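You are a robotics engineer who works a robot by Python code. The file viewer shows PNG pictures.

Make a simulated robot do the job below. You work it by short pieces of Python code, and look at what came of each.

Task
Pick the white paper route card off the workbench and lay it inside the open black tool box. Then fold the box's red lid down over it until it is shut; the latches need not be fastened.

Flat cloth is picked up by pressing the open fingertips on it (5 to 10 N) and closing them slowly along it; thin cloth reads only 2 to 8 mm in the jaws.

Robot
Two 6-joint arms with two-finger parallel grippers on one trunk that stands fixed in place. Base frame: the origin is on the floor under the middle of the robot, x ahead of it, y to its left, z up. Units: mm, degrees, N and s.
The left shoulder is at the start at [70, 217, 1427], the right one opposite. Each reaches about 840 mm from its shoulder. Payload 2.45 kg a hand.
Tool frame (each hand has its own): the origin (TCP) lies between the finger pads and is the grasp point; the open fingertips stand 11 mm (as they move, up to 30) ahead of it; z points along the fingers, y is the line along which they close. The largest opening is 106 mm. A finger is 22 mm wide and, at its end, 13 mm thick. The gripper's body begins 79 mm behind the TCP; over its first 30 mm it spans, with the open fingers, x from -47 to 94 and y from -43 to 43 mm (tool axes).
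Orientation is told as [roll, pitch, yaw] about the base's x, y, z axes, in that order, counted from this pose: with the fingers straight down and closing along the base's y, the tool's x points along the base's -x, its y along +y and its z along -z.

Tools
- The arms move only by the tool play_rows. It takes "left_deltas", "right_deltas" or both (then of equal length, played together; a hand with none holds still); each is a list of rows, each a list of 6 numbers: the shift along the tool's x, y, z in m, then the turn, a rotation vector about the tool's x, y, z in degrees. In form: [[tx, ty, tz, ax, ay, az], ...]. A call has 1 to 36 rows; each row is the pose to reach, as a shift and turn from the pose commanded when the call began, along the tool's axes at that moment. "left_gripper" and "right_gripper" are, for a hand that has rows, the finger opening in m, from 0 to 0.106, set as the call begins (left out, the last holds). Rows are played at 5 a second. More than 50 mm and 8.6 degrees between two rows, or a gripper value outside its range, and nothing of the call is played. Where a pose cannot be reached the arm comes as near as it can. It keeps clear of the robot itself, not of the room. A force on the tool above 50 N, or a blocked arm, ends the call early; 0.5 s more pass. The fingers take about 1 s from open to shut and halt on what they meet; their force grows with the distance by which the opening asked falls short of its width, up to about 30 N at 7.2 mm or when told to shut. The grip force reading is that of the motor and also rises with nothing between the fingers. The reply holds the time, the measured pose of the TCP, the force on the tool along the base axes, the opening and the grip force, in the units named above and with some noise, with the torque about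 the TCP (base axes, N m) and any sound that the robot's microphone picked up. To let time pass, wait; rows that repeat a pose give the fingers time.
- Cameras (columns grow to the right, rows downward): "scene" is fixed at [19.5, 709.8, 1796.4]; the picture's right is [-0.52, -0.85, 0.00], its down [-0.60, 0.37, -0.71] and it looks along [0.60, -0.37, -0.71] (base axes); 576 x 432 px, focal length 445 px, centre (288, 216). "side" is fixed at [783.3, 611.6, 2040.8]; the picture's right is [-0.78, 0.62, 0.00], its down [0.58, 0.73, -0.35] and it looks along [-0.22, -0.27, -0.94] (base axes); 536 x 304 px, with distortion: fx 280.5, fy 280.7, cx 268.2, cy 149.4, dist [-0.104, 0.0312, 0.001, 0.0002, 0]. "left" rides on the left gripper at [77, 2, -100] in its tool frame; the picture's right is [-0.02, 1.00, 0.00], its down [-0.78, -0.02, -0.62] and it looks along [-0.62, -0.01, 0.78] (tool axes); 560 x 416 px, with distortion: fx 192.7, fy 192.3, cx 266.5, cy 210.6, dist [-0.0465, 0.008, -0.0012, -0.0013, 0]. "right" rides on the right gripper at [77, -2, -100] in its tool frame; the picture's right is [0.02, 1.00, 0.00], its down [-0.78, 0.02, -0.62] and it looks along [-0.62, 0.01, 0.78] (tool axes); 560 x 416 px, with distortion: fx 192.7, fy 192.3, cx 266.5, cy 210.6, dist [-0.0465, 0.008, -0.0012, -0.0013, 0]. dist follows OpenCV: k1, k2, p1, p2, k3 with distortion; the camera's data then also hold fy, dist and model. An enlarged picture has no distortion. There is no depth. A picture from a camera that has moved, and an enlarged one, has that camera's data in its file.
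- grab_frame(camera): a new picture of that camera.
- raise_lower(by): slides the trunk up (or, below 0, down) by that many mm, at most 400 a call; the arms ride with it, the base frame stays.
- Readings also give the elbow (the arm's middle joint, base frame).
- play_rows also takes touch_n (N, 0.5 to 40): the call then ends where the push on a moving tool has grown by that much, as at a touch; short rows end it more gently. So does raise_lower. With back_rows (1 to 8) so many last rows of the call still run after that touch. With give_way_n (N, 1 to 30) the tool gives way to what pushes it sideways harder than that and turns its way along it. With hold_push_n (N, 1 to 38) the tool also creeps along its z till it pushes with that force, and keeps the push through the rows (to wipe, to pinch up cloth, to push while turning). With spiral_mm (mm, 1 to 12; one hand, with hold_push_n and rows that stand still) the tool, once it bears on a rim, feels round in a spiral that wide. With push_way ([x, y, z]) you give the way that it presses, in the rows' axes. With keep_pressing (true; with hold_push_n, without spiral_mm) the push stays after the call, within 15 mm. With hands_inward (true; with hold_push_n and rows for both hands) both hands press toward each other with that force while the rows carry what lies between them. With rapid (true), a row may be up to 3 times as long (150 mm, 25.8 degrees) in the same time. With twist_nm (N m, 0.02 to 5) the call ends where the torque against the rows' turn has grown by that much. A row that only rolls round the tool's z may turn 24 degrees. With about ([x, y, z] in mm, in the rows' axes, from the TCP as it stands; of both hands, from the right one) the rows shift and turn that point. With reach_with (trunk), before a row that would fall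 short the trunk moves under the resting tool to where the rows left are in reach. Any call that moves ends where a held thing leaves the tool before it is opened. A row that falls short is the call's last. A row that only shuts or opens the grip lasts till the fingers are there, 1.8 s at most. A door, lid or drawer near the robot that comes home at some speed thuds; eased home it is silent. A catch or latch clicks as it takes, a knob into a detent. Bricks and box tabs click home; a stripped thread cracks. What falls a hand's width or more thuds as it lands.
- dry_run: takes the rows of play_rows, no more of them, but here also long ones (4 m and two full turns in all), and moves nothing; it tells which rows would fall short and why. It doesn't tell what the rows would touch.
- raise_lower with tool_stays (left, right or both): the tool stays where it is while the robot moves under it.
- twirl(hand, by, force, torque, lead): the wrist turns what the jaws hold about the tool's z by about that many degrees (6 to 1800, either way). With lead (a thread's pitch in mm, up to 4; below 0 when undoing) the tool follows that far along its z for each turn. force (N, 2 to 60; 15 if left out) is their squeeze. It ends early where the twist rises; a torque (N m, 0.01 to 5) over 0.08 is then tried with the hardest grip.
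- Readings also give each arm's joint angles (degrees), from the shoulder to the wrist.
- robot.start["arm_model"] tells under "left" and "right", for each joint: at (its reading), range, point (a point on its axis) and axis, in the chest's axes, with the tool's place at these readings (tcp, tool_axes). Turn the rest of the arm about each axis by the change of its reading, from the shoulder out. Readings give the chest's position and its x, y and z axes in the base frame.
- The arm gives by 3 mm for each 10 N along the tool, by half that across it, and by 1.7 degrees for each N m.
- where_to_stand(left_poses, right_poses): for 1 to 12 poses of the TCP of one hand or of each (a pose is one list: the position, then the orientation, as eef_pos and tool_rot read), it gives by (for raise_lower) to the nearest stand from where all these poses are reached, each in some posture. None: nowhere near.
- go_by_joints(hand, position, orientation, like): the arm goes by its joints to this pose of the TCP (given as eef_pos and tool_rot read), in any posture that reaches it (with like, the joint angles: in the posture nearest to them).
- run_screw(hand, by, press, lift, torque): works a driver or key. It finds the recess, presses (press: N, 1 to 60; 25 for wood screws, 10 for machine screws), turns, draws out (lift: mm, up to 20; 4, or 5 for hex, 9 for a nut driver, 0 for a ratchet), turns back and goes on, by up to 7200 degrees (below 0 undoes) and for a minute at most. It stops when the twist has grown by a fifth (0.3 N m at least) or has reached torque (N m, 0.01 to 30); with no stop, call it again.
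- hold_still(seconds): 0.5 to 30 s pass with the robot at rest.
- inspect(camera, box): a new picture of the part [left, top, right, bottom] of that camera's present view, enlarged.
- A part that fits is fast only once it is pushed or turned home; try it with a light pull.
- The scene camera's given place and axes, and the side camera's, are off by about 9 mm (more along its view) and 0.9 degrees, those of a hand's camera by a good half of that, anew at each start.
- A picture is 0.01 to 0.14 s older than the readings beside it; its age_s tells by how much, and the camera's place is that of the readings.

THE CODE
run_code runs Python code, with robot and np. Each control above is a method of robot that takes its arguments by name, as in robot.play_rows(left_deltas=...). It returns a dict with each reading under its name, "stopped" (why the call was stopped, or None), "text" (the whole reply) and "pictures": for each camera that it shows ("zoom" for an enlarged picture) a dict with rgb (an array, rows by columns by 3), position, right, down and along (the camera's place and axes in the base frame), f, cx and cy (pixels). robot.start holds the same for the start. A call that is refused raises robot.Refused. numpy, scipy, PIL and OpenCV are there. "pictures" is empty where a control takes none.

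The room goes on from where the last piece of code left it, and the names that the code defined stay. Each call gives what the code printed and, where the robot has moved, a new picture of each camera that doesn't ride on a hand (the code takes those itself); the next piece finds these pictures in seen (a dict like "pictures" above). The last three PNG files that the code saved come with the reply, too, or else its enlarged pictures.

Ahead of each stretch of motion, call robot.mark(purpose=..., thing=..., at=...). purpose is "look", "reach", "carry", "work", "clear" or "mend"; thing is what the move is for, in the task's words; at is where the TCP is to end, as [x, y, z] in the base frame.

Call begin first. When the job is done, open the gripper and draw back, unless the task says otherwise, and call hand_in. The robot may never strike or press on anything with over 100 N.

Request:
begin()

```text
The code runs in /workdir/runs/start0.
t: 0.0
left_eef_pos: [382.8, 455.0, 1402.8]
left_tool_rot: [0.0, 0.1, 0.0]
left_ft_force: [-0.6, 0.6, -0.7]
left_ft_torque: [-0.01, 0.05, -0.02]
left_finger_gap: 106.4
left_grip_force: 0.1
left_joint angles: [15.9, 113.7, 0.0, 102.6, 116.3, -100.5, 11.6]
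left_elbow: [68.2, 488.2, 1553.0]
right_eef_pos: [606.8, 29.0, 1421.7]
right_tool_rot: [-0.1, 0.1, 0.0]
right_ft_force: [0.2, 0.5, 0.0]
right_ft_torque: [0.01, -0.03, -0.01]
right_finger_gap: 105.8
right_grip_force: 0.2
right_joint angles: [105.7, -23.0, 0.0, 11.0, 6.7, -115.3, 25.1]
right_elbow: [322.1, -96.4, 1529.0]
trunk travel left (down, up): [-900.0, 40.0]
chest position: [4.1, 3.1, 1426.0]
chest axes: [[1.0, 0.0, -0.0029], [0.0, 1.0, -0.002], [0.0029, 0.002, 1.0]]
at 0 s; pictures: scene, side
```

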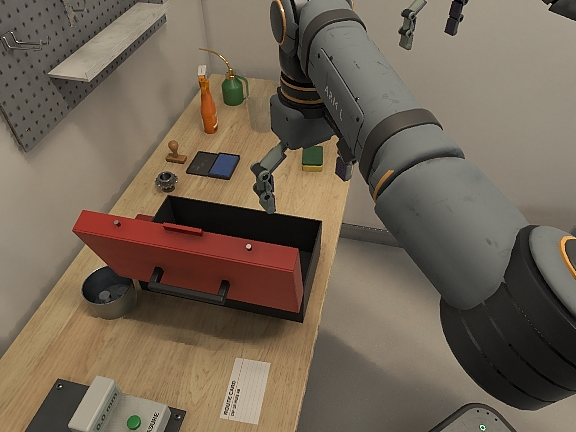

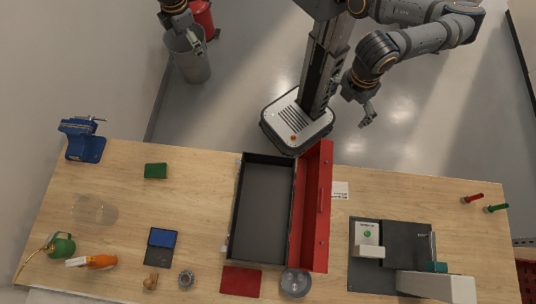

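```python
import numpy as np, cv2
from PIL import Image
print(robot.start.keys())
for k,v in robot.start['pictures'].items():
    print(k,{a:(b if a!='rgb' else b.shape) for a,b in v.items()})
print(robot.start['arm_model'])
def save(p,name,s=1):
    im=Image.fromarray(np.asarray(p['rgb']).astype(np.uint8))
    if s!=1: im=im.resize((int(im.width*s),int(im.height*s)),Image.LANCZOS)
    im.save(name)
L0=robot.grab_frame(camera='left')['pictures']['left']
R0=robot.grab_frame(camera='right')['pictures']['right']
save(L0,'l0.png',2);save(R0,'r0.png',2)
save(robot.start['pictures']['scene'],'s0.png',2)
print({a:b for a,b in L0.items() if a!='rgb'})
```

```text
dict_keys(['stopped', 'text', 't', 'left_eef_pos', 'left_tool_rot', 'left_ft_force', 'left_ft_torque', 'left_finger_gap', 'left_grip_force', 'left_joint angles', 'left_elbow', 'right_eef_pos', 'right_tool_rot', 'right_ft_force', 'right_ft_torque', 'right_finger_gap', 'right_grip_force', 'right_joint angles', 'right_elbow', 'trunk travel left (down, up)', 'chest position', 'chest axes', 'pictures', 'arm_model'])
scene {'position': array([  19.5,  709.8, 1796.4]), 'right': array([-0.5212, -0.8534,  0.    ]), 'down': array([-0.6049,  0.3694, -0.7055]), 'along': array([ 0.6021, -0.3677, -0.7087]), 'f': 444.6, 'cx': 288.0, 'cy': 216.0, 'age_s': 0.1, 'rgb': (432, 576, 3)}
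right {'position': array([ 529.5,   26.2, 1523.7]), 'right': array([-0.0228,  0.9998, -0.0014]), 'down': array([0.7838, 0.0188, 0.6206]), 'along': array([ 0.6205,  0.013 , -0.7841]), 'f': 192.7, 'cx': 266.5, 'cy': 210.6, 'fy': 192.3, 'dist': array([-0.0465,  0.008 , -0.0012, -0.0013,  0.    ]), 'model': 'radial', 'age_s': 0.049, 'rgb': (416, 560, 3)}
left {'position': array([ 306. ,  455.9, 1502.2]), 'right': array([2.260e-02, 9.998e-01, 7.000e-04]), 'down': array([ 0.7836, -0.0182,  0.621 ]), 'along': array([ 0.6209, -0.0135, -0.7838]), 'f': 192.7, 'cx': 266.5, 'cy': 210.6, 'fy': 192.3, 'dist': array([-0.0465,  0.008 , -0.0012, -0.0013,  0.    ]), 'model': 'radial', 'age_s': 0.043, 'rgb': (416, 560, 3)}
side {'position': array([ 783.3,  611.6, 2040.8]), 'right': array([-0.7838,  0.621 ,  0.    ]), 'down': array([ 0.582 ,  0.7346, -0.3486]), 'along': array([-0.2165, -0.2733, -0.9373]), 'f': 280.5, 'cx': 268.2, 'cy': 149.4, 'fy': 280.7, 'dist': array([-0.104 ,  0.0312,  0.001 ,  0.0002,  0.    ]), 'model': 'radial', 'age_s': 0.052, 'rgb': (304, 536, 3)}
{'left': {'at': [15.91, 113.69, 0.0, 102.55, 116.28, -100.49, 11.63], 'range': [[-66.0, 170.0], [-23.0, 147.0], [0.0, 0.0], [2.0, 144.0], [-164.0, 164.0], [-115.0, 55.0], [-172.0, 172.0]], 'point': [[65.8, 144.8, 0.9], [65.8, 213.8, 1.1], [55.9, 295.5, 35.7], [61.1, 486.1, 124.7], [163.3, 491.9, 156.9], [374.2, 448.2, 197.7], [374.5, 448.4, 142.7]], 'axis': [[0.0, -1.0, -0.002], [0.9609, -0.0005, 0.277], [0.0, 0.0, 0.0], [0.2536, 0.4036, -0.8791], [-0.9621, 0.1994, -0.186], [-0.2021, -0.9793, -0.0044], [-0.0049, -0.0035, 1.0]], 'slides': [False, False, False, False, False, False, False], 'tcp': [375.3, 449.0, -19.3], 'tool_axes': [[-1.0, 0.0007, -0.0049], [0.0006, 1.0, 0.0035], [0.0049, 0.0035, -1.0]]}, 'right': {'at': [105.72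, -23.02, 0.0, 11.03, 6.74, -115.31, 25.14], 'range': [[-66.0, 170.0], [-23.0, 147.0], [0.0, 0.0], [2.0, 144.0], [-164.0, 164.0], [-115.0, 55.0], [-172.0, 172.0]], 'point': [[65.8, -150.5, 0.3], [65.8, -219.5, 0.2], [144.8, -184.7, 22.8], [321.2, -103.4, 103.9], [418.3, -61.6, 122.0], [597.4, 22.3, 216.7], [597.6, 22.5, 161.7]], 'axis': [[0.0, -1.0, -0.002], [0.2738, 0.0019, -0.9618], [0.0, 0.0, 0.0], [0.3761, -0.9206, 0.1052], [0.8165, 0.3829, 0.432], [0.4249, -0.9052, -0.0007], [0.0042, 0.0027, -1.0]], 'slides': [False, False, False, False, False, False, False], 'tcp': [598.3, 22.9, -0.3], 'tool_axes': [[-1.0, 0.0, -0.0042], [0.0, 1.0, 0.0027], [0.0042, 0.0027, -1.0]]}}
{'position': array([ 306. ,  455.9, 1502.2]), 'right': array([2.260e-02, 9.998e-01, 7.000e-04]), 'down': array([ 0.7836, -0.0182,  0.621 ]), 'along': array([ 0.6209, -0.0135, -0.7838]), 'f': 192.7, 'cx': 266.5, 'cy': 210.6, 'fy': 192.3, 'dist': array([-0.0465,  0.008 , -0.0012, -0.0013,  0.    ]), 'model': 'radial', 'age_s': 0.043}
at 0 s; pictures: l0.png, r0.png, s0.png
```

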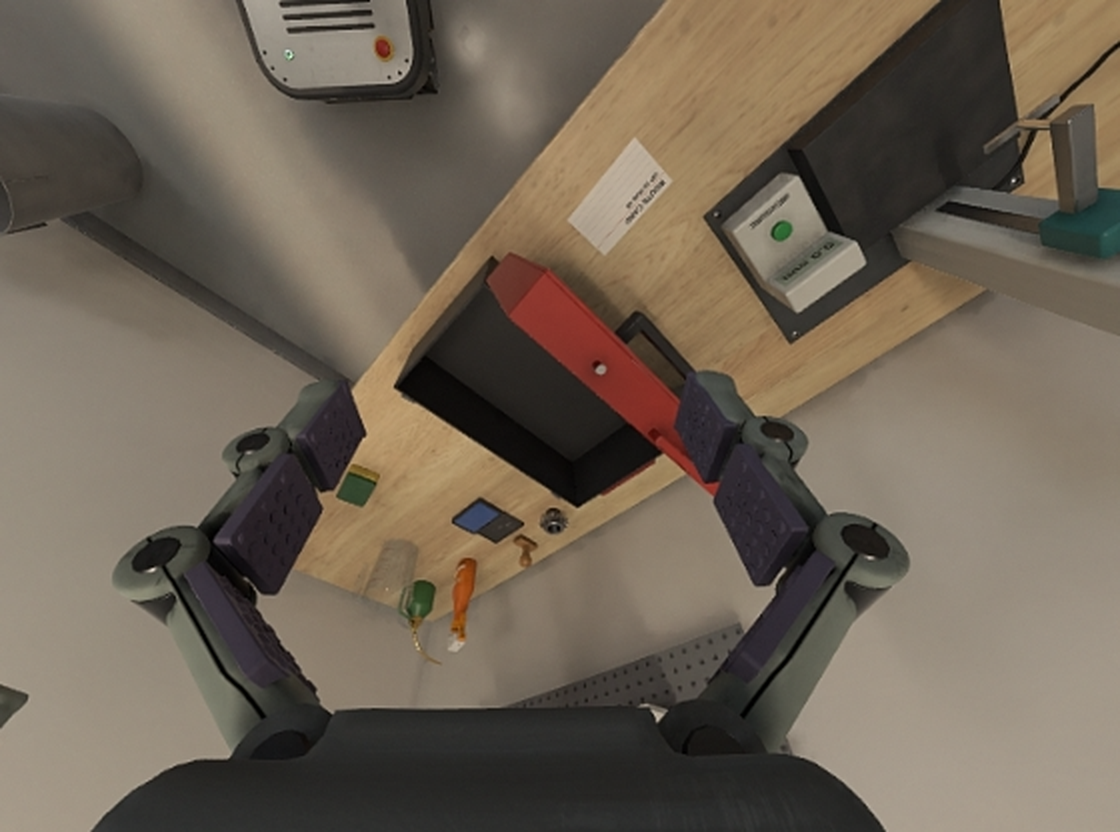

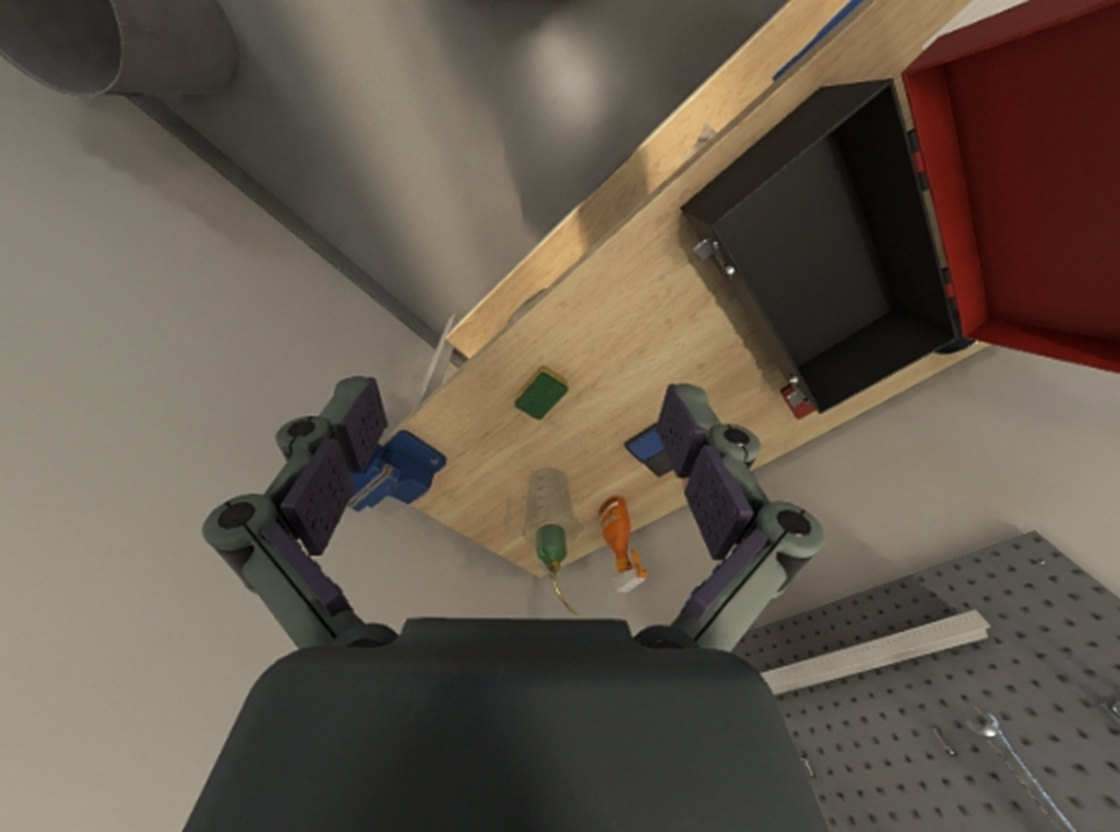

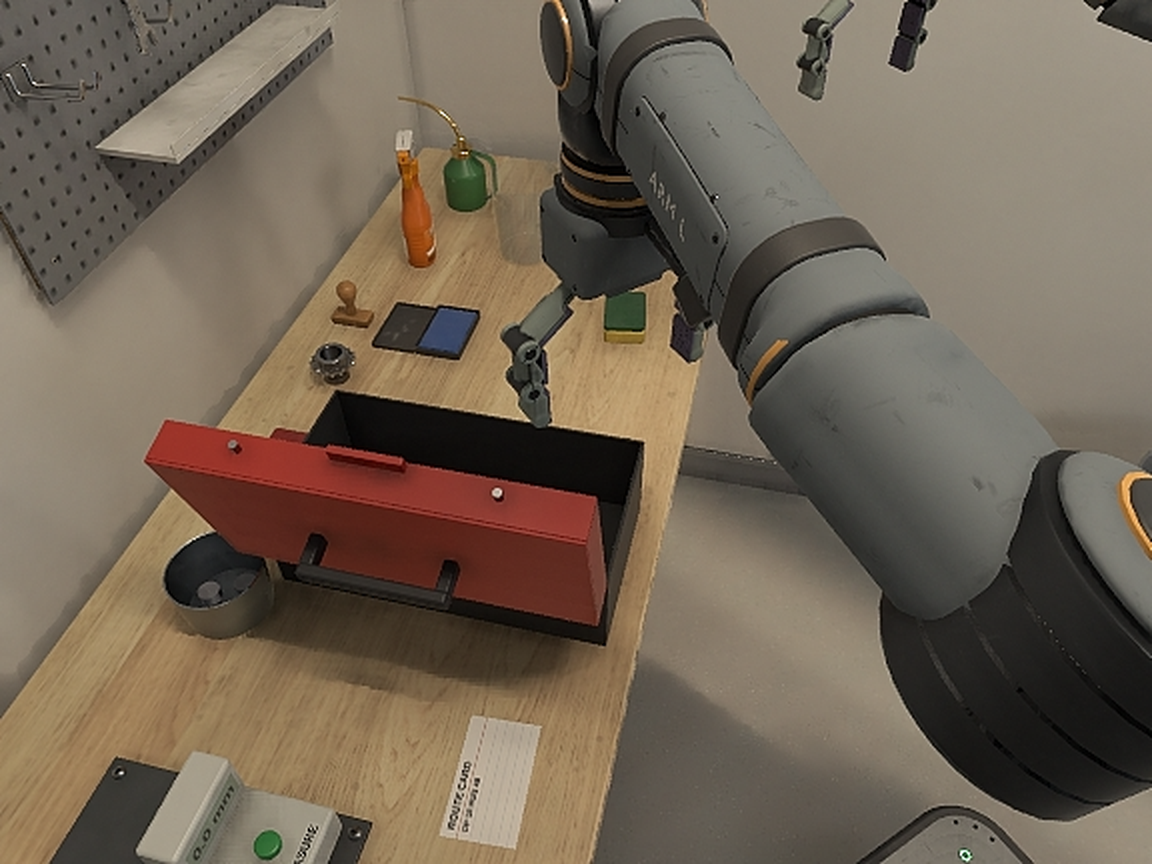

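```python
def zoom(cam,box,name):
    r=robot.inspect(camera=cam,box=box)
    p=r['pictures']['zoom']
    save(p,name)
    print(name,{a:(b if a!='rgb' else b.shape) for a,b in p.items()})
    return p
Zs=zoom('scene',[200,340,320,430],'zs.png')
Zl=zoom('left',[250,45,370,135],'zl.png')
Zd=zoom('side',[300,150,380,220],'zd.png')
```

```text
zs.png {'position': array([  19.5,  709.8, 1796.4]), 'right': array([-0.5212, -0.8534,  0.    ]), 'down': array([-0.6049,  0.3694, -0.7055]), 'along': array([ 0.6021, -0.3677, -0.7087]), 'f': 2133.9, 'cx': 422.4, 'cy': -595.2, 'age_s': 0.1, 'rgb': (432, 576, 3)}
zl.png {'position': array([ 306. ,  455.9, 1502.2]), 'right': array([2.260e-02, 9.998e-01, 7.000e-04]), 'down': array([ 0.7836, -0.0182,  0.621 ]), 'along': array([ 0.6209, -0.0135, -0.7838]), 'f': 824.7, 'cx': 84.1, 'cy': 739.5, 'age_s': 0.043, 'rgb': (414, 560, 3)}
zd.png {'position': array([ 783.3,  611.6, 2040.8]), 'right': array([-0.7838,  0.621 ,  0.    ]), 'down': array([ 0.582 ,  0.7346, -0.3486]), 'along': array([-0.2165, -0.2733, -0.9373]), 'f': 1200.7, 'cx': -44.8, 'cy': -2.3, 'age_s': 0.052, 'rgb': (306, 536, 3)}
at 0 s; pictures: zs.png, zl.png, zd.png
```

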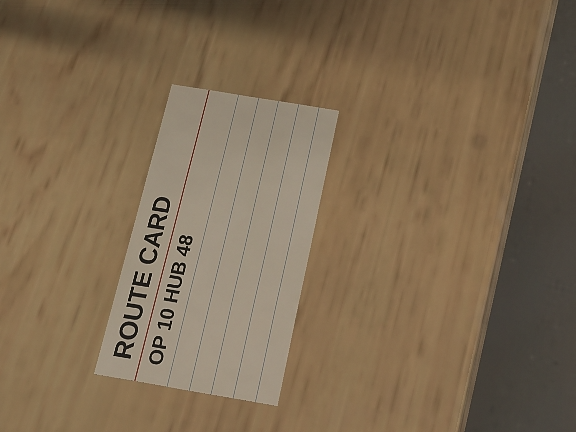

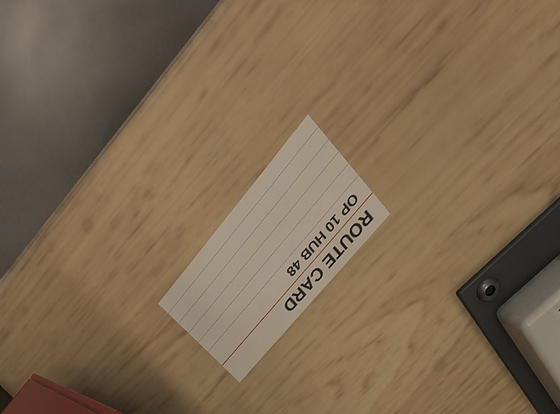

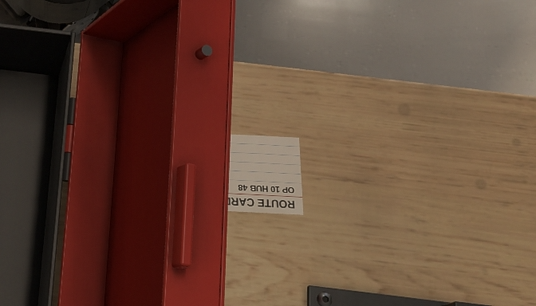

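```python
def ray(p,uv):
    fx=p['f'];fy=p.get('fy',fx)
    if 'dist' in p:
        K=np.array([[fx,0,p['cx']],[0,fy,p['cy']],[0,0,1.]])
        xy=cv2.undistortPointsIter(np.array([[uv]],float),K,np.array(p['dist'],float),None,None,(3,100,1e-9))[0,0]
    else: xy=np.array([(uv[0]-p['cx'])/fx,(uv[1]-p['cy'])/fy])
    d=xy[0]*np.array(p['right'])+xy[1]*np.array(p['down'])+np.array(p['along'])
    return np.array(p['position'],float),d/np.linalg.norm(d)
def tri(*obs):
    A=np.zeros((3,3));b=np.zeros(3);rs=[ray(*o) for o in obs]
    for o,d in rs:
        M=np.eye(3)-np.outer(d,d);A+=M;b+=M@o
    x=np.linalg.solve(A,b)
    return x.round(1),[round(float(np.linalg.norm(np.cross(x-o,d))),1) for o,d in rs]
def onz(p,uv,z):
    o,d=ray(p,uv);return (o+d*(z-o[2])/d[2]).round(1)
def proj(p,X):
    v=np.asarray(X,float)-p['position']
    x=v@p['right']/(v@p['along']);y=v@p['down']/(v@p['along'])
    if 'dist' in p:
        k1,k2,p1,p2,k3=p['dist'];r2=x*x+y*y;k=1+k1*r2+k2*r2*r2+k3*r2**3
        x,y=x*k+2*p1*x*y+p2*(r2+2*x*x),y*k+p1*(r2+2*y*y)+2*p2*x*y
    return np.array([p['f']*x+p['cx'],p.get('fy',p['f'])*y+p['cy']])
cs=[(94,374),(171.5,84.5),(339,110.5),(278,405.5)]
cl=[(390,212),(240,383),(158.5,303.5),(308,114.5)]
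for a,b in zip(cs,cl): print(tri((Zs,a),(Zl,b)))
print(tri((Zs,cs[0]),(Zl,cl[0]),(Zd,(303.5,214.5))),tri((Zs,cs[3]),(Zl,cl[3]),(Zd,(299,137.5))))
Bs=zoom('scene',[60,170,340,340],'bs.png')
Bd=zoom('side',[190,125,360,295],'bd.png')
Bl=zoom('left',[180,110,380,270],'bl.png')
```

```text
(array([374.3, 648. , 893.9]), [3.0, 3.0])
(array([474.1, 563.6, 891.1]), [2.0, 2.0])
(array([422.3, 504.9, 893.4]), [2.6, 2.6])
(array([324.1, 589.4, 894.7]), [2.8, 2.8])
(array([382.3, 653.3, 869.4]), [6.6, 7.6, 6.1]) (array([330.9, 593.6, 868.3]), [7.1, 8.1, 7.6])
bs.png {'position': array([  19.5,  709.8, 1796.4]), 'right': array([-0.5212, -0.8534,  0.    ]), 'down': array([-0.6049,  0.3694, -0.7055]), 'along': array([ 0.6021, -0.3677, -0.7087]), 'f': 914.5, 'cx': 469.0, 'cy': 135.8, 'age_s': 0.1, 'rgb': (432, 576, 3)}
bd.png {'position': array([ 783.3,  611.6, 2040.8]), 'right': array([-0.7838,  0.621 ,  0.    ]), 'down': array([ 0.582 ,  0.7346, -0.3486]), 'along': array([-0.2165, -0.2733, -0.9373]), 'f': 489.6, 'cx': 255.5, 'cy': 43.1, 'age_s': 0.052, 'rgb': (306, 536, 3)}
bl.png {'position': array([ 306. ,  455.9, 1502.2]), 'right': array([2.260e-02, 9.998e-01, 7.000e-04]), 'down': array([ 0.7836, -0.0182,  0.621 ]), 'along': array([ 0.6209, -0.0135, -0.7838]), 'f': 484.9, 'cx': 243.5, 'cy': 260.2, 'age_s': 0.043, 'rgb': (414, 560, 3)}
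at 0 s; pictures: bs.png, bd.png, bl.png
```

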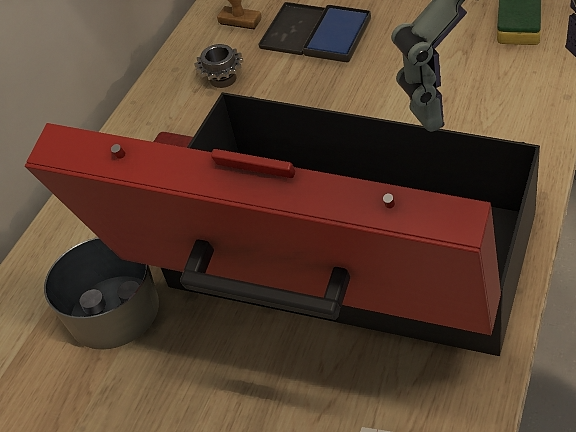

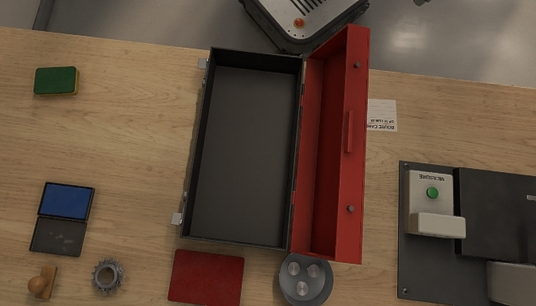

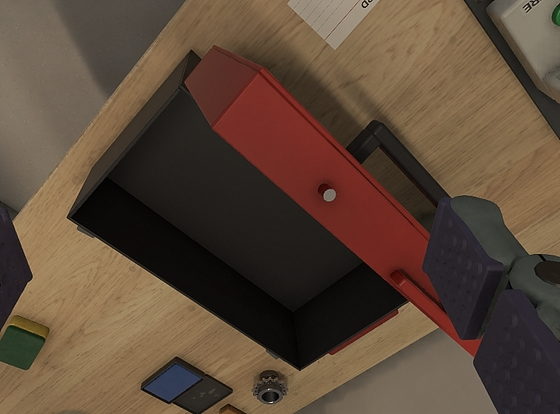

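```python
Br=zoom('right',[325,10,560,220],'br.png')
Bd1=zoom('side',[230,130,350,198],'bd1.png')
Bd2=zoom('side',[215,225,355,304],'bd2.png')
for p,n in((Br,'br.png'),(Bd1,'bd1.png'),(Bd2,'bd2.png')): save(p,n,2)
```

```text
br.png {'position': array([ 529.5,   26.2, 1523.7]), 'right': array([-0.0228,  0.9998, -0.0014]), 'down': array([0.7838, 0.0188, 0.6206]), 'along': array([ 0.6205,  0.013 , -0.7841]), 'f': 354.5, 'cx': -27.2, 'cy': 393.6, 'age_s': 0.049, 'rgb': (414, 560, 3)}
bd1.png {'position': array([ 783.3,  611.6, 2040.8]), 'right': array([-0.7838,  0.621 ,  0.    ]), 'down': array([ 0.582 ,  0.7346, -0.3486]), 'along': array([-0.2165, -0.2733, -0.9373]), 'f': 1241.1, 'cx': 169.7, 'cy': 87.9, 'age_s': 0.052, 'rgb': (306, 536, 3)}
bd2.png {'position': array([ 783.3,  611.6, 2040.8]), 'right': array([-0.7838,  0.621 ,  0.    ]), 'down': array([ 0.582 ,  0.7346, -0.3486]), 'along': array([-0.2165, -0.2733, -0.9373]), 'f': 1018.5, 'cx': 204.0, 'cy': -276.2, 'age_s': 0.052, 'rgb': (306, 536, 3)}
at 0 s; pictures: br.png, bd1.png, bd2.png
```

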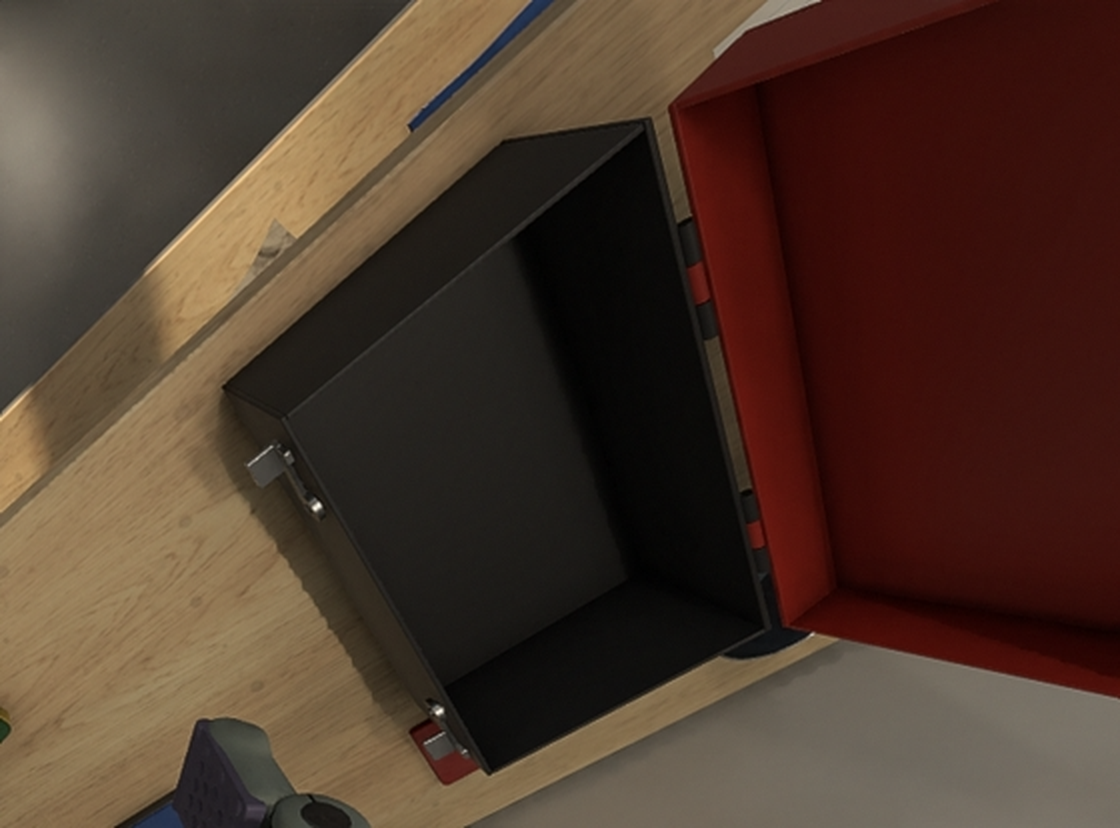

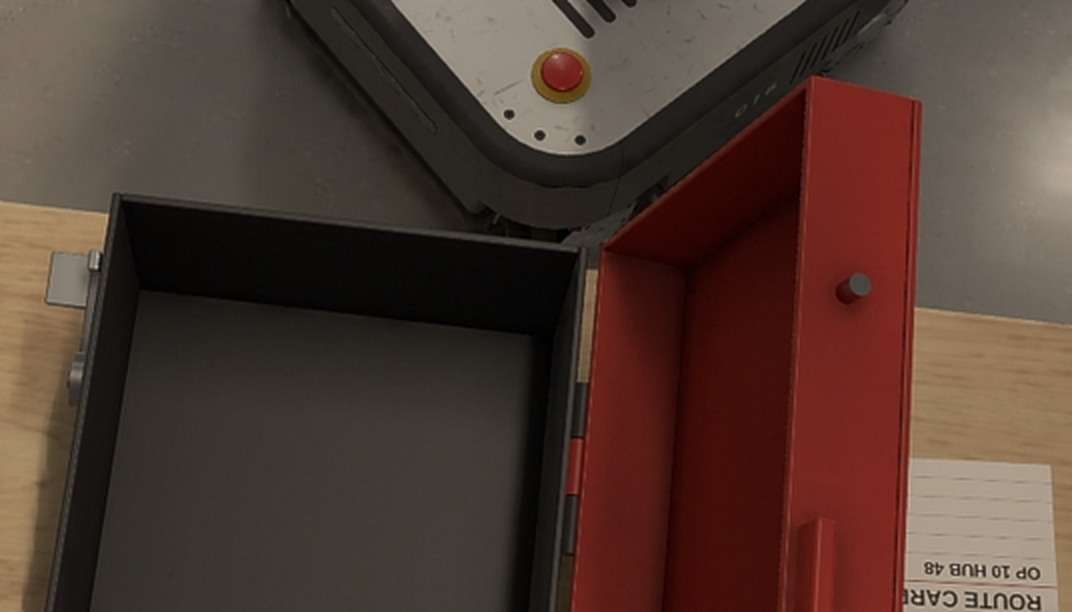

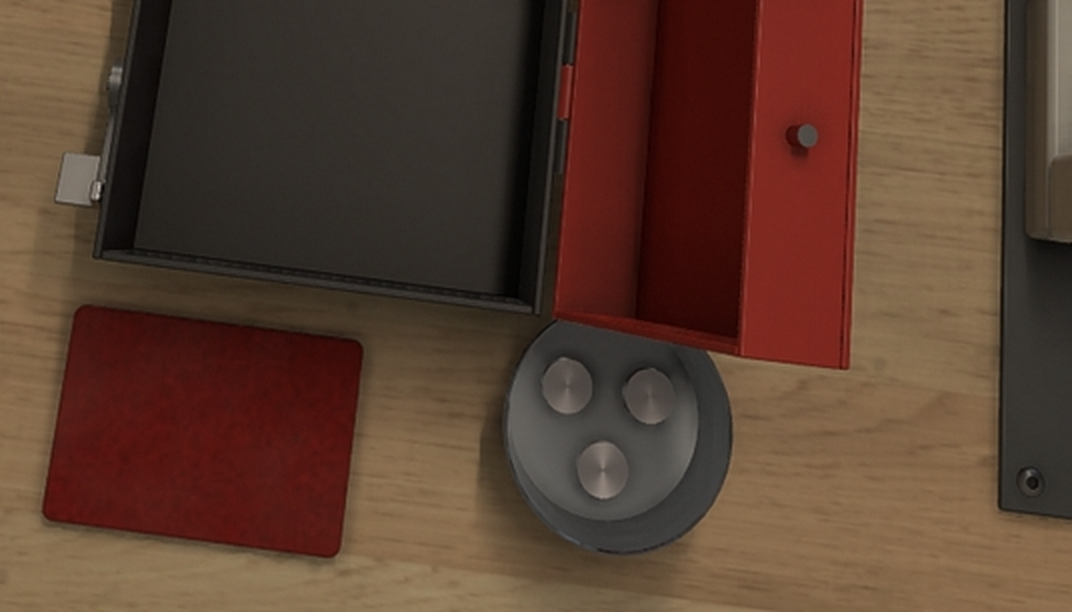

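```python
for p,n in((Bs,'bs.png'),(Bl,'bl.png'),(Bd,'bd.png')): save(p,n,2)
```

```text
at 0 s; pictures: bs.png, bl.png, bd.png
```

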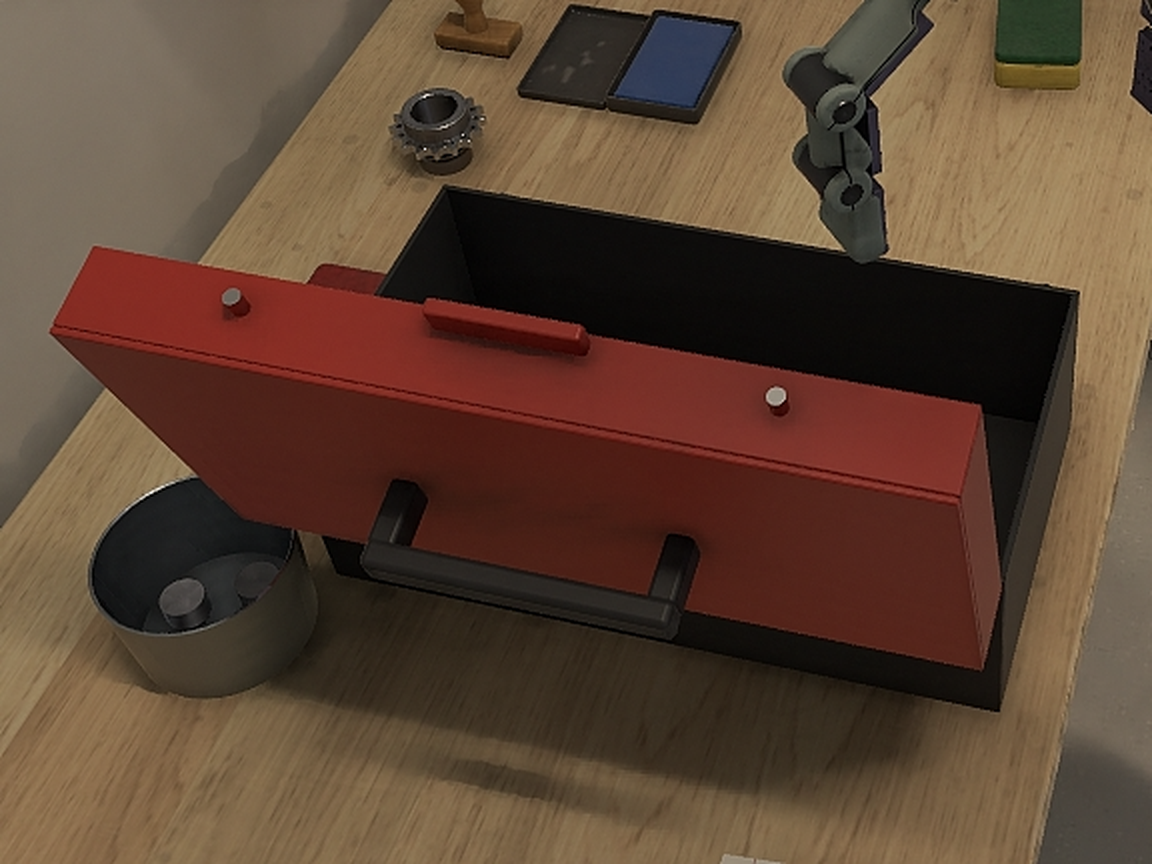

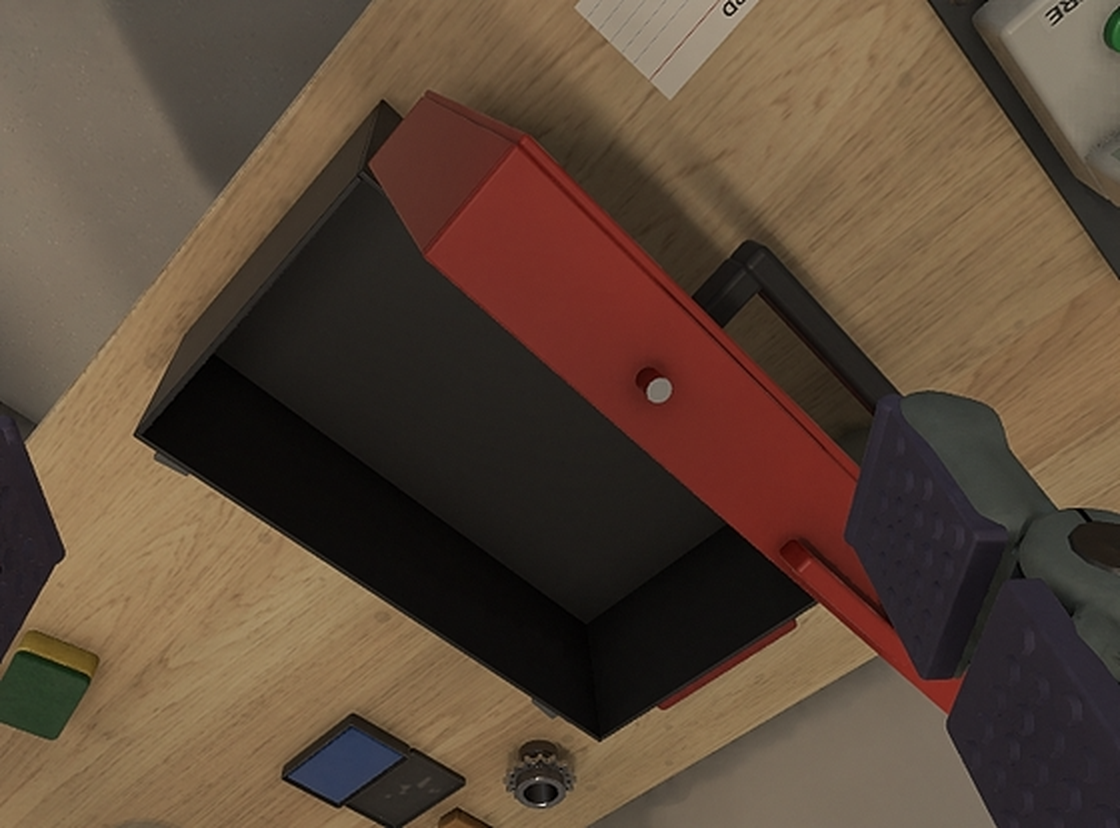

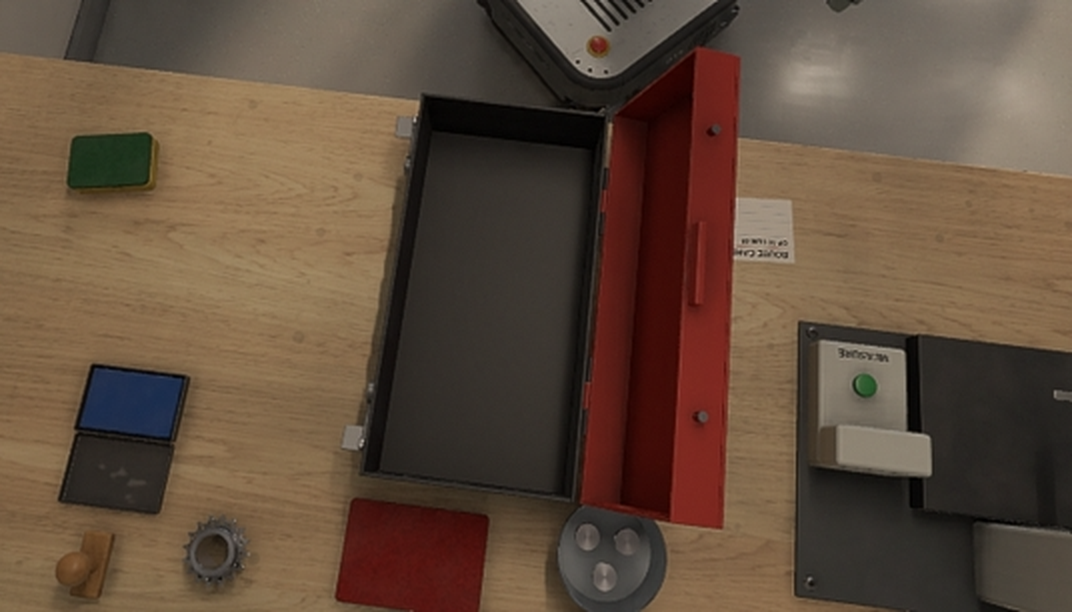

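```python
from scipy.optimize import least_squares
from scipy.spatial.transform import Rotation as Rot
h=lambda u,v:(u/2,v/2)
S0=robot.start['pictures']['scene'];D0=robot.start['pictures']['side']
obs={
'A':[('s',Bs,h(1079,292)),('l',Bl,h(135,434)),('r',Br,h(286,417)),('d',Bd1,h(114,193))],
'B':[('s',Bs,h(444,185)),('l',Bl,h(600,741)),('r',Br,h(490,774)),('d',Bd2,h(94,258))],
'C':[('r',Br,h(650,118)),('d',Bd1,h(586,248))],
'D':[('r',Br,h(770,629)),('d',Bd2,h(540,314))],
'C0':[('s',Bs,h(1000,712)),('l',Bl,h(384,100)),('r',Br,h(503,141))],
'A0':[('r',Br,h(222,387)),('l',Bl,h(188,331))],
'E':[('s',Bs,h(980,405)),('l',Bl,h(427,256)),('d',Bd1,h(810,76))],
'F':[('s',Bs,h(960,503)),('l',Bl,h(527,136)),('d',Bd1,h(921,102))],
'G':[('s',Bs,h(95,246)),('d',Bd2,h(741,357))],
'H':[('s',Bs,h(51,331)),('d',Bd2,h(849,369))],
'I':[('s',Bs,h(982,669)),('l',Bl,h(429,91))],
'J':[('l',Bl,h(369,166)),('r',Br,h(670,105)),('d',Bd1,h(603,246))],
'K':[('r',Br,h(783,627)),('d',Bd2,h(555,318))],
'P1':[('s',Bs,h(777,397)),('l',Bl,h(658,389)),('d',Bd1,h(859,285))],
'P2':[('s',Bs,h(232,297)),('d',Bd2,h(806,135))],
'c0':[('s',Zs,cs[0]),('l',Zl,cl[0]),('d',Zd,(303.5,214.5))],
'c1':[('s',Zs,cs[1]),('l',Zl,cl[1])],
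'c2':[('s',Zs,cs[2]),('l',Zl,cl[2]),('r',Br,h(713,50))],
'c3':[('s',Zs,cs[3]),('l',Zl,cl[3]),('d',Zd,(299,137.5))],
'btn':[('s',S0,h(268,843)),('l',L0,h(782,231)),('d',Bd,h(865,384))],
'scr':[('s',S0,h(355,833)),('l',Zl,(490,290)),('d',Zd,(326,299))],
'scr2':[('s',S0,h(119,771)),('l',L0,h(795,334)),('d',Bd,h(811,581))],
'gear':[('s',Bs,h(436,106)),('l',Bl,h(540,792)),('d',Bd,h(211,552))],
'pad':[('s',Bs,h(742,20)),('l',Bl,h(282,776)),('d',Bd,h(91,364))],
}
names=list(obs);cams='sldr'
def projc(p,X,c):
    R=Rot.from_rotvec(np.radians(c[3:])).as_matrix()
    q=dict(p);q['position']=p['position']+c[:3]
    for k in('right','down','along'):q[k]=R@p[k]
    return proj(q,X)
def corr(p,c):
    R=Rot.from_rotvec(np.radians(c[3:])).as_matrix()
    q=dict(p);q['position']=p['position']+c[:3]
    for k in('right','down','along'):q[k]=R@p[k]
    return q
X0=np.array([tri(*[(p,uv) for _,p,uv in obs[n]])[0] for n in names])
def res(x):
    C=dict(zip(cams,x[:24].reshape(4,6)));X=dict(zip(names,x[24:].reshape(-1,3)))
    r=[]
    for n in names:
        for c,p,uv in obs[n]:
            r+=list((projc(p,X[n],C[c])-uv)/(0.6 if p['f']<600 else 1.0))
    for c in cams:
        k=1 if c in'sd' else .6
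        r+=list(C[c][:3]/(5.5*k))+list(C[c][3:]/(.52*k))
    for g in(['c0','c1','c2','c3','C0','A0'],['A','B','C','D'],['E','G'],['F','H'],['P1','P2'],['J','K']):
        z=np.array([X[n][2] for n in g]);r+=list((z-z.mean())/.5)
    r+=list((X['A']-X['A0'])[:2]/.7)+list((X['C']-X['C0'])[:2]/.7)
    return np.array(r)
sol=least_squares(res,np.r_[np.zeros(24),X0.ravel()],loss='soft_l1')
CC=dict(zip(cams,sol.x[:24].reshape(4,6)));X=dict(zip(names,sol.x[24:].reshape(-1,3)))
np.set_printoptions(suppress=True,precision=2,linewidth=150)
print(sol.cost,CC)
for n in names:print(n,X[n].round(1),[ (c,(projc(p,X[n],CC[c])-uv).round(1).tolist()) for c,p,uv in obs[n]])
d=lambda a,b:np.linalg.norm(X[a]-X[b]).round(1)
print(d('c0','c1'),d('c2','c3'),d('c1','c2'),d('c0','c3'),d('A','B'),d('C','D'),d('A','C'),d('B','D'),d('E','J'),d('F','I'),d('E','F'))
```

```text
21.418456292371864 {'s': array([ 0.47, -6.67, -8.08,  0.31, -0.15,  0.03]), 'l': array([ 3.18,  3.86, -5.85,  0.14, -0.01, -0.16]), 'd': array([ 0.75,  0.11,  5.81, -0.41,  0.86,  0.08]), 'r': array([-4.85, -1.07,  8.42,  0.36,  0.12,  0.47])}
A [ 614.   249.7 1023.7] [('s', [0.2, -0.2]), ('l', [0.3, 0.0]), ('r', [-1.2, 0.2]), ('d', [0.9, 0.0])]
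B [ 897.7  532.  1023.6] [('s', [0.1, -0.4]), ('l', [0.0, -0.8]), ('r', [-0.1, 0.5]), ('d', [0.2, 0.1])]
C [ 467.6  396.9 1023.3] [('r', [0.4, 0.1]), ('d', [-0.4, -0.3])]
D [ 750.2  679.2 1023.6] [('r', [0.1, -0.1]), ('d', [-0.2, 0.1])]
C0 [467.4 397.1 897.5] [('s', [-0.7, -0.0]), ('l', [-0.1, -0.1]), ('r', [-0.2, -0.0])]
A0 [614.3 249.6 897.3] [('r', [0.3, -1.4]), ('l', [-0.2, 0.6])]
E [ 424.1  440.1 1226.5] [('s', [0.6, 0.5]), ('l', [-0.1, 0.2]), ('d', [0.4, 0.5])]
F [ 394.1  469.7 1215.4] [('s', [-1.0, 0.5]), ('l', [-0.1, 0.0]), ('d', [-0.1, -0.5])]
G [ 707.9  723.1 1226.5] [('s', [-0.0, -0.1]), ('d', [0.1, -0.0])]
H [ 677.9  752.5 1215.4] [('s', [-0.3, -0.1]), ('d', [-0.1, -0.2])]
I [ 433.4  430.9 1013.9] [('s', [0.2, 0.0]), ('l', [0.0, 0.0])]
J [ 462.8  401.1 1026.9] [('l', [0.3, -0.3]), ('r', [0.0, 0.1]), ('d', [-1.2, -0.3])]
K [ 746.7  684.1 1026.8] [('r', [0.3, -0.2]), ('d', [-1.1, 0.1])]
P1 [ 466.8  510.2 1232.8] [('s', [-0.0, -0.3]), ('l', [-0.0, -0.1]), ('d', [-0.1, 0.2])]
P2 [ 637.8  680.3 1232.8] [('s', [0.5, -0.3]), ('d', [0.4, 0.4])]
c0 [375.2 648.6 897.4] [('s', [0.4, 0.2]), ('l', [0.4, 0.9]), ('d', [0.3, -0.2])]
c1 [472.1 565.2 897.4] [('s', [-0.2, -0.5]), ('l', [0.1, -0.8])]
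c2 [421.7 507.6 897.6] [('s', [0.1, 0.2]), ('l', [0.3, -0.1]), ('r', [-0.2, 0.1])]
c3 [325.5 591.  897.5] [('s', [-0.1, 0.1]), ('l', [-0.0, 0.1]), ('d', [-0.1, -0.2])]
btn [427.9 787.4 954.6] [('s', [0.1, 0.1]), ('l', [-0.1, 0.2]), ('d', [0.2, 0.1])]
scr [417.7 718.  906.2] [('s', [-0.3, -0.2]), ('l', [-0.1, -0.3]), ('d', [-0.1, 0.0])]
scr2 [600.2 899.1 906.6] [('s', [0.4, -0.1]), ('l', [0.2, -0.1]), ('d', [0.1, 0.2])]
gear [1066.   491.1  948.3] [('s', [-0.4, 0.2]), ('l', [-0.2, 0.1]), ('d', [0.0, -0.1])]
pad [1077.7  243.7  916.5] [('s', [-0.5, 0.8]), ('l', [-0.4, 0.2]), ('d', [0.1, 0.0])]
127.9 127.3 76.6 76.1 400.3 399.5 207.7 208.4 207.0 209.0 43.5
at 0 s; pictures: none, as the robot has not moved
```

```python
cS=lambda p:corr(p,CC['s']);cL=lambda p:corr(p,CC['l']);cD=lambda p:corr(p,CC['d']);cR=lambda p:corr(p,CC['r'])
zb=897.4
nv=(X['B']-X['A']+X['D']-X['C']+X['G']-X['E']+X['K']-X['J']);nv[2]=0;nv/=np.linalg.norm(nv)
tv=np.array([-nv[1],nv[0],0]);zv=np.array([0,0,1.])
NT=np.c_[nv,tv,zv]
print(np.degrees(np.arctan2(nv[1],nv[0])))
for n in names: print(n,(X[n]@NT).round(1))
print('edge')
for p,uv in[(cS(Zs),(553,0)),(cS(Zs),(457,432)),(cS(Zs),(559,0)),(cS(Zs),(464,432)),(cL(Zl),(219,0)),(cL(Zl),(0,279)),(cD(Zd),(235,62)),(cD(Zd),(535,97)),(cD(Bd),h(0,54)),(cD(Bd),h(1070,175))]:
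    print(onz(p,uv,zb)@NT)
F1=zoom('scene',[235,130,335,220],'f1.png')
F2=zoom('scene',[385,0,481,60],'f2.png')
F3=zoom('side',[325,70,400,135],'f3.png')
for p,n in((F1,'f1.png'),(F2,'f2.png'),(F3,'f3.png')): save(p,n,2)
```

```text
44.917118892262664
A [ 611.1 -256.8 1023.7]
B [1011.4 -257.1 1023.6]
C [ 611.3  -49.1 1023.3]
D [1010.8  -48.8 1023.6]
C0 [611.4 -48.9 897.5]
A0 [ 611.2 -257.   897.3]
E [ 611.1   12.2 1226.5]
F [ 610.7   54.3 1215.4]
G [1011.8   12.2 1226.5]
H [1011.4   54.2 1215.4]
I [ 611.1   -0.8 1013.9]
J [ 611.   -42.8 1026.9]
K [1011.8  -42.8 1026.8]
P1 [ 690.8   31.6 1232.8]
P2 [ 932.    31.4 1232.8]
c0 [723.7 194.4 897.4]
c1 [733.4  66.9 897.4]
c2 [657.   61.7 897.6]
c3 [647.8 188.7 897.5]
btn [858.9 255.4 954.6]
scr [802.7 213.5 906.2]
scr2 [1059.9  212.9  906.6]
gear [1101.6 -404.9  948.3]
pad [ 935.3 -588.4  916.5]
edge
[575.46 -13.73 897.4 ]
[575.61 181.57 897.4 ]
[572.78 -14.3  897.4 ]
[572.85 180.93 897.4 ]
[572.7  185.45 897.4 ]
[572.9    0.97 897.4 ]
[577.17 123.38 897.4 ]
[577.94 422.55 897.4 ]
[ 576.98 -814.39  897.4 ]
[575.25 526.92 897.4 ]
f1.png {'position': array([  19.5,  709.8, 1796.4]), 'right': array([-0.52, -0.85,  0.  ]), 'down': array([-0.6 ,  0.37, -0.71]), 'along': array([ 0.6 , -0.37, -0.71]), 'f': 2133.9, 'cx': 302.4, 'cy': 412.8, 'age_s': 0.1, 'rgb': (432, 576, 3)}
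f2.png {'position': array([  19.5,  709.8, 1796.4]), 'right': array([-0.52, -0.85,  0.  ]), 'down': array([-0.6 ,  0.37, -0.71]), 'along': array([ 0.6 , -0.37, -0.71]), 'f': 2667.4, 'cx': -582.0, 'cy': 1296.0, 'age_s': 0.1, 'rgb': (432, 576, 3)}
f3.png {'position': array([ 783.3,  611.6, 2040.8]), 'right': array([-0.78,  0.62,  0.  ]), 'down': array([ 0.58,  0.73, -0.35]), 'along': array([-0.22, -0.27, -0.94]), 'f': 1272.8, 'cx': -169.9, 'cy': 371.8, 'age_s': 0.052, 'rgb': (306, 536, 3)}
at 0 s; pictures: f1.png, f2.png, f3.png
```

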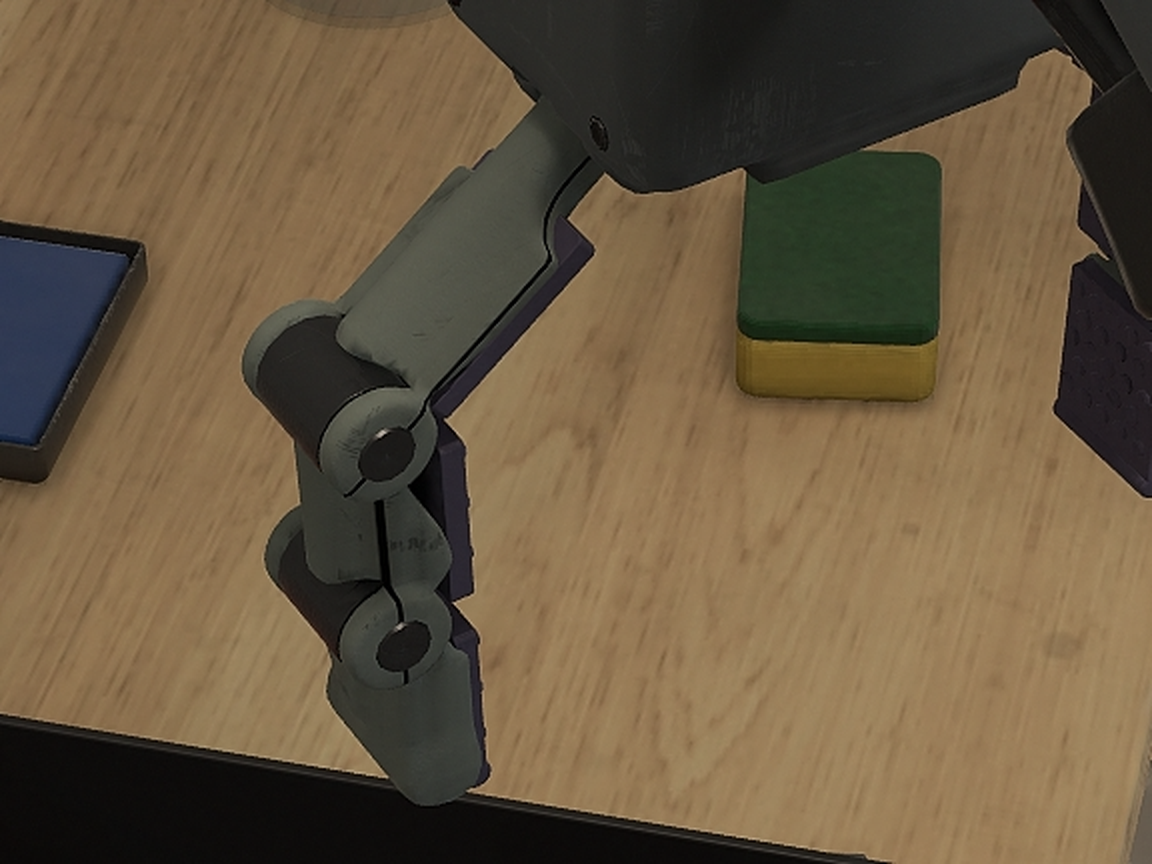

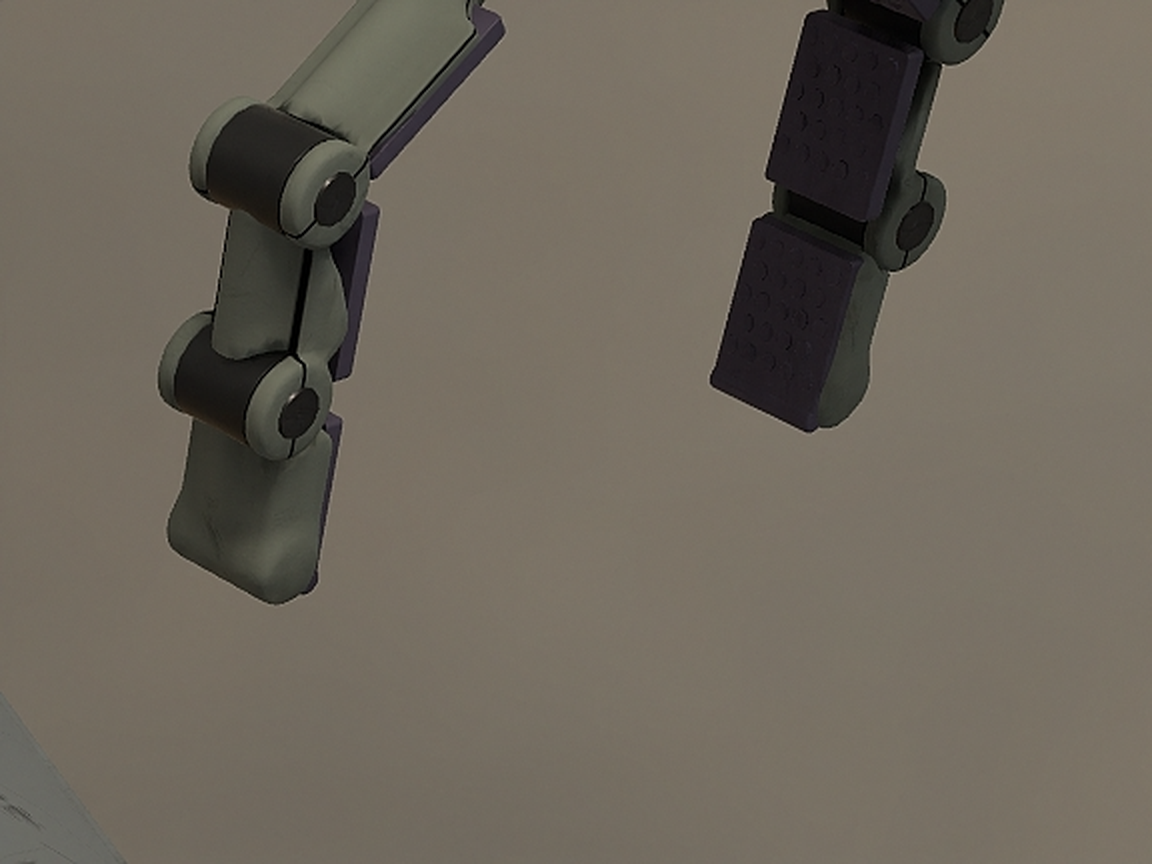

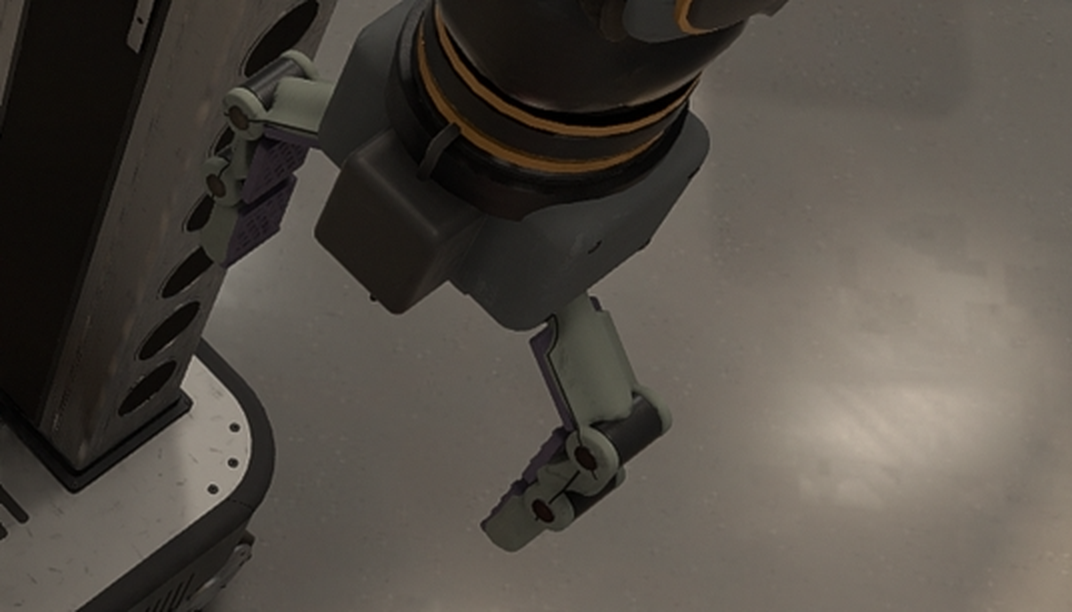

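```python
Q1=zoom('scene',[215,390,271,432],'q1.png')
Q2=zoom('scene',[140,250,240,320],'q2.png')
Q3=zoom('side',[335,180,520,304],'q3.png')
for p,n in((Q1,'q1.png'),(Q2,'q2.png'),(Q3,'q3.png')): save(p,n,2)
```

```text
q1.png {'position': array([  19.5,  709.8, 1796.4]), 'right': array([-0.52, -0.85,  0.  ]), 'down': array([-0.6 ,  0.37, -0.71]), 'along': array([ 0.6 , -0.37, -0.71]), 'f': 4572.6, 'cx': 750.9, 'cy': -1789.7, 'age_s': 0.1, 'rgb': (432, 576, 3)}
q2.png {'position': array([  19.5,  709.8, 1796.4]), 'right': array([-0.52, -0.85,  0.  ]), 'down': array([-0.6 ,  0.37, -0.71]), 'along': array([ 0.6 , -0.37, -0.71]), 'f': 2560.7, 'cx': 852.5, 'cy': -181.4, 'age_s': 0.1, 'rgb': (432, 576, 3)}
q3.png {'position': array([ 783.3,  611.6, 2040.8]), 'right': array([-0.78,  0.62,  0.  ]), 'down': array([ 0.58,  0.73, -0.35]), 'along': array([-0.22, -0.27, -0.94]), 'f': 627.4, 'cx': -113.7, 'cy': -69.0, 'age_s': 0.052, 'rgb': (306, 536, 3)}
at 0 s; pictures: q1.png, q2.png, q3.png
```

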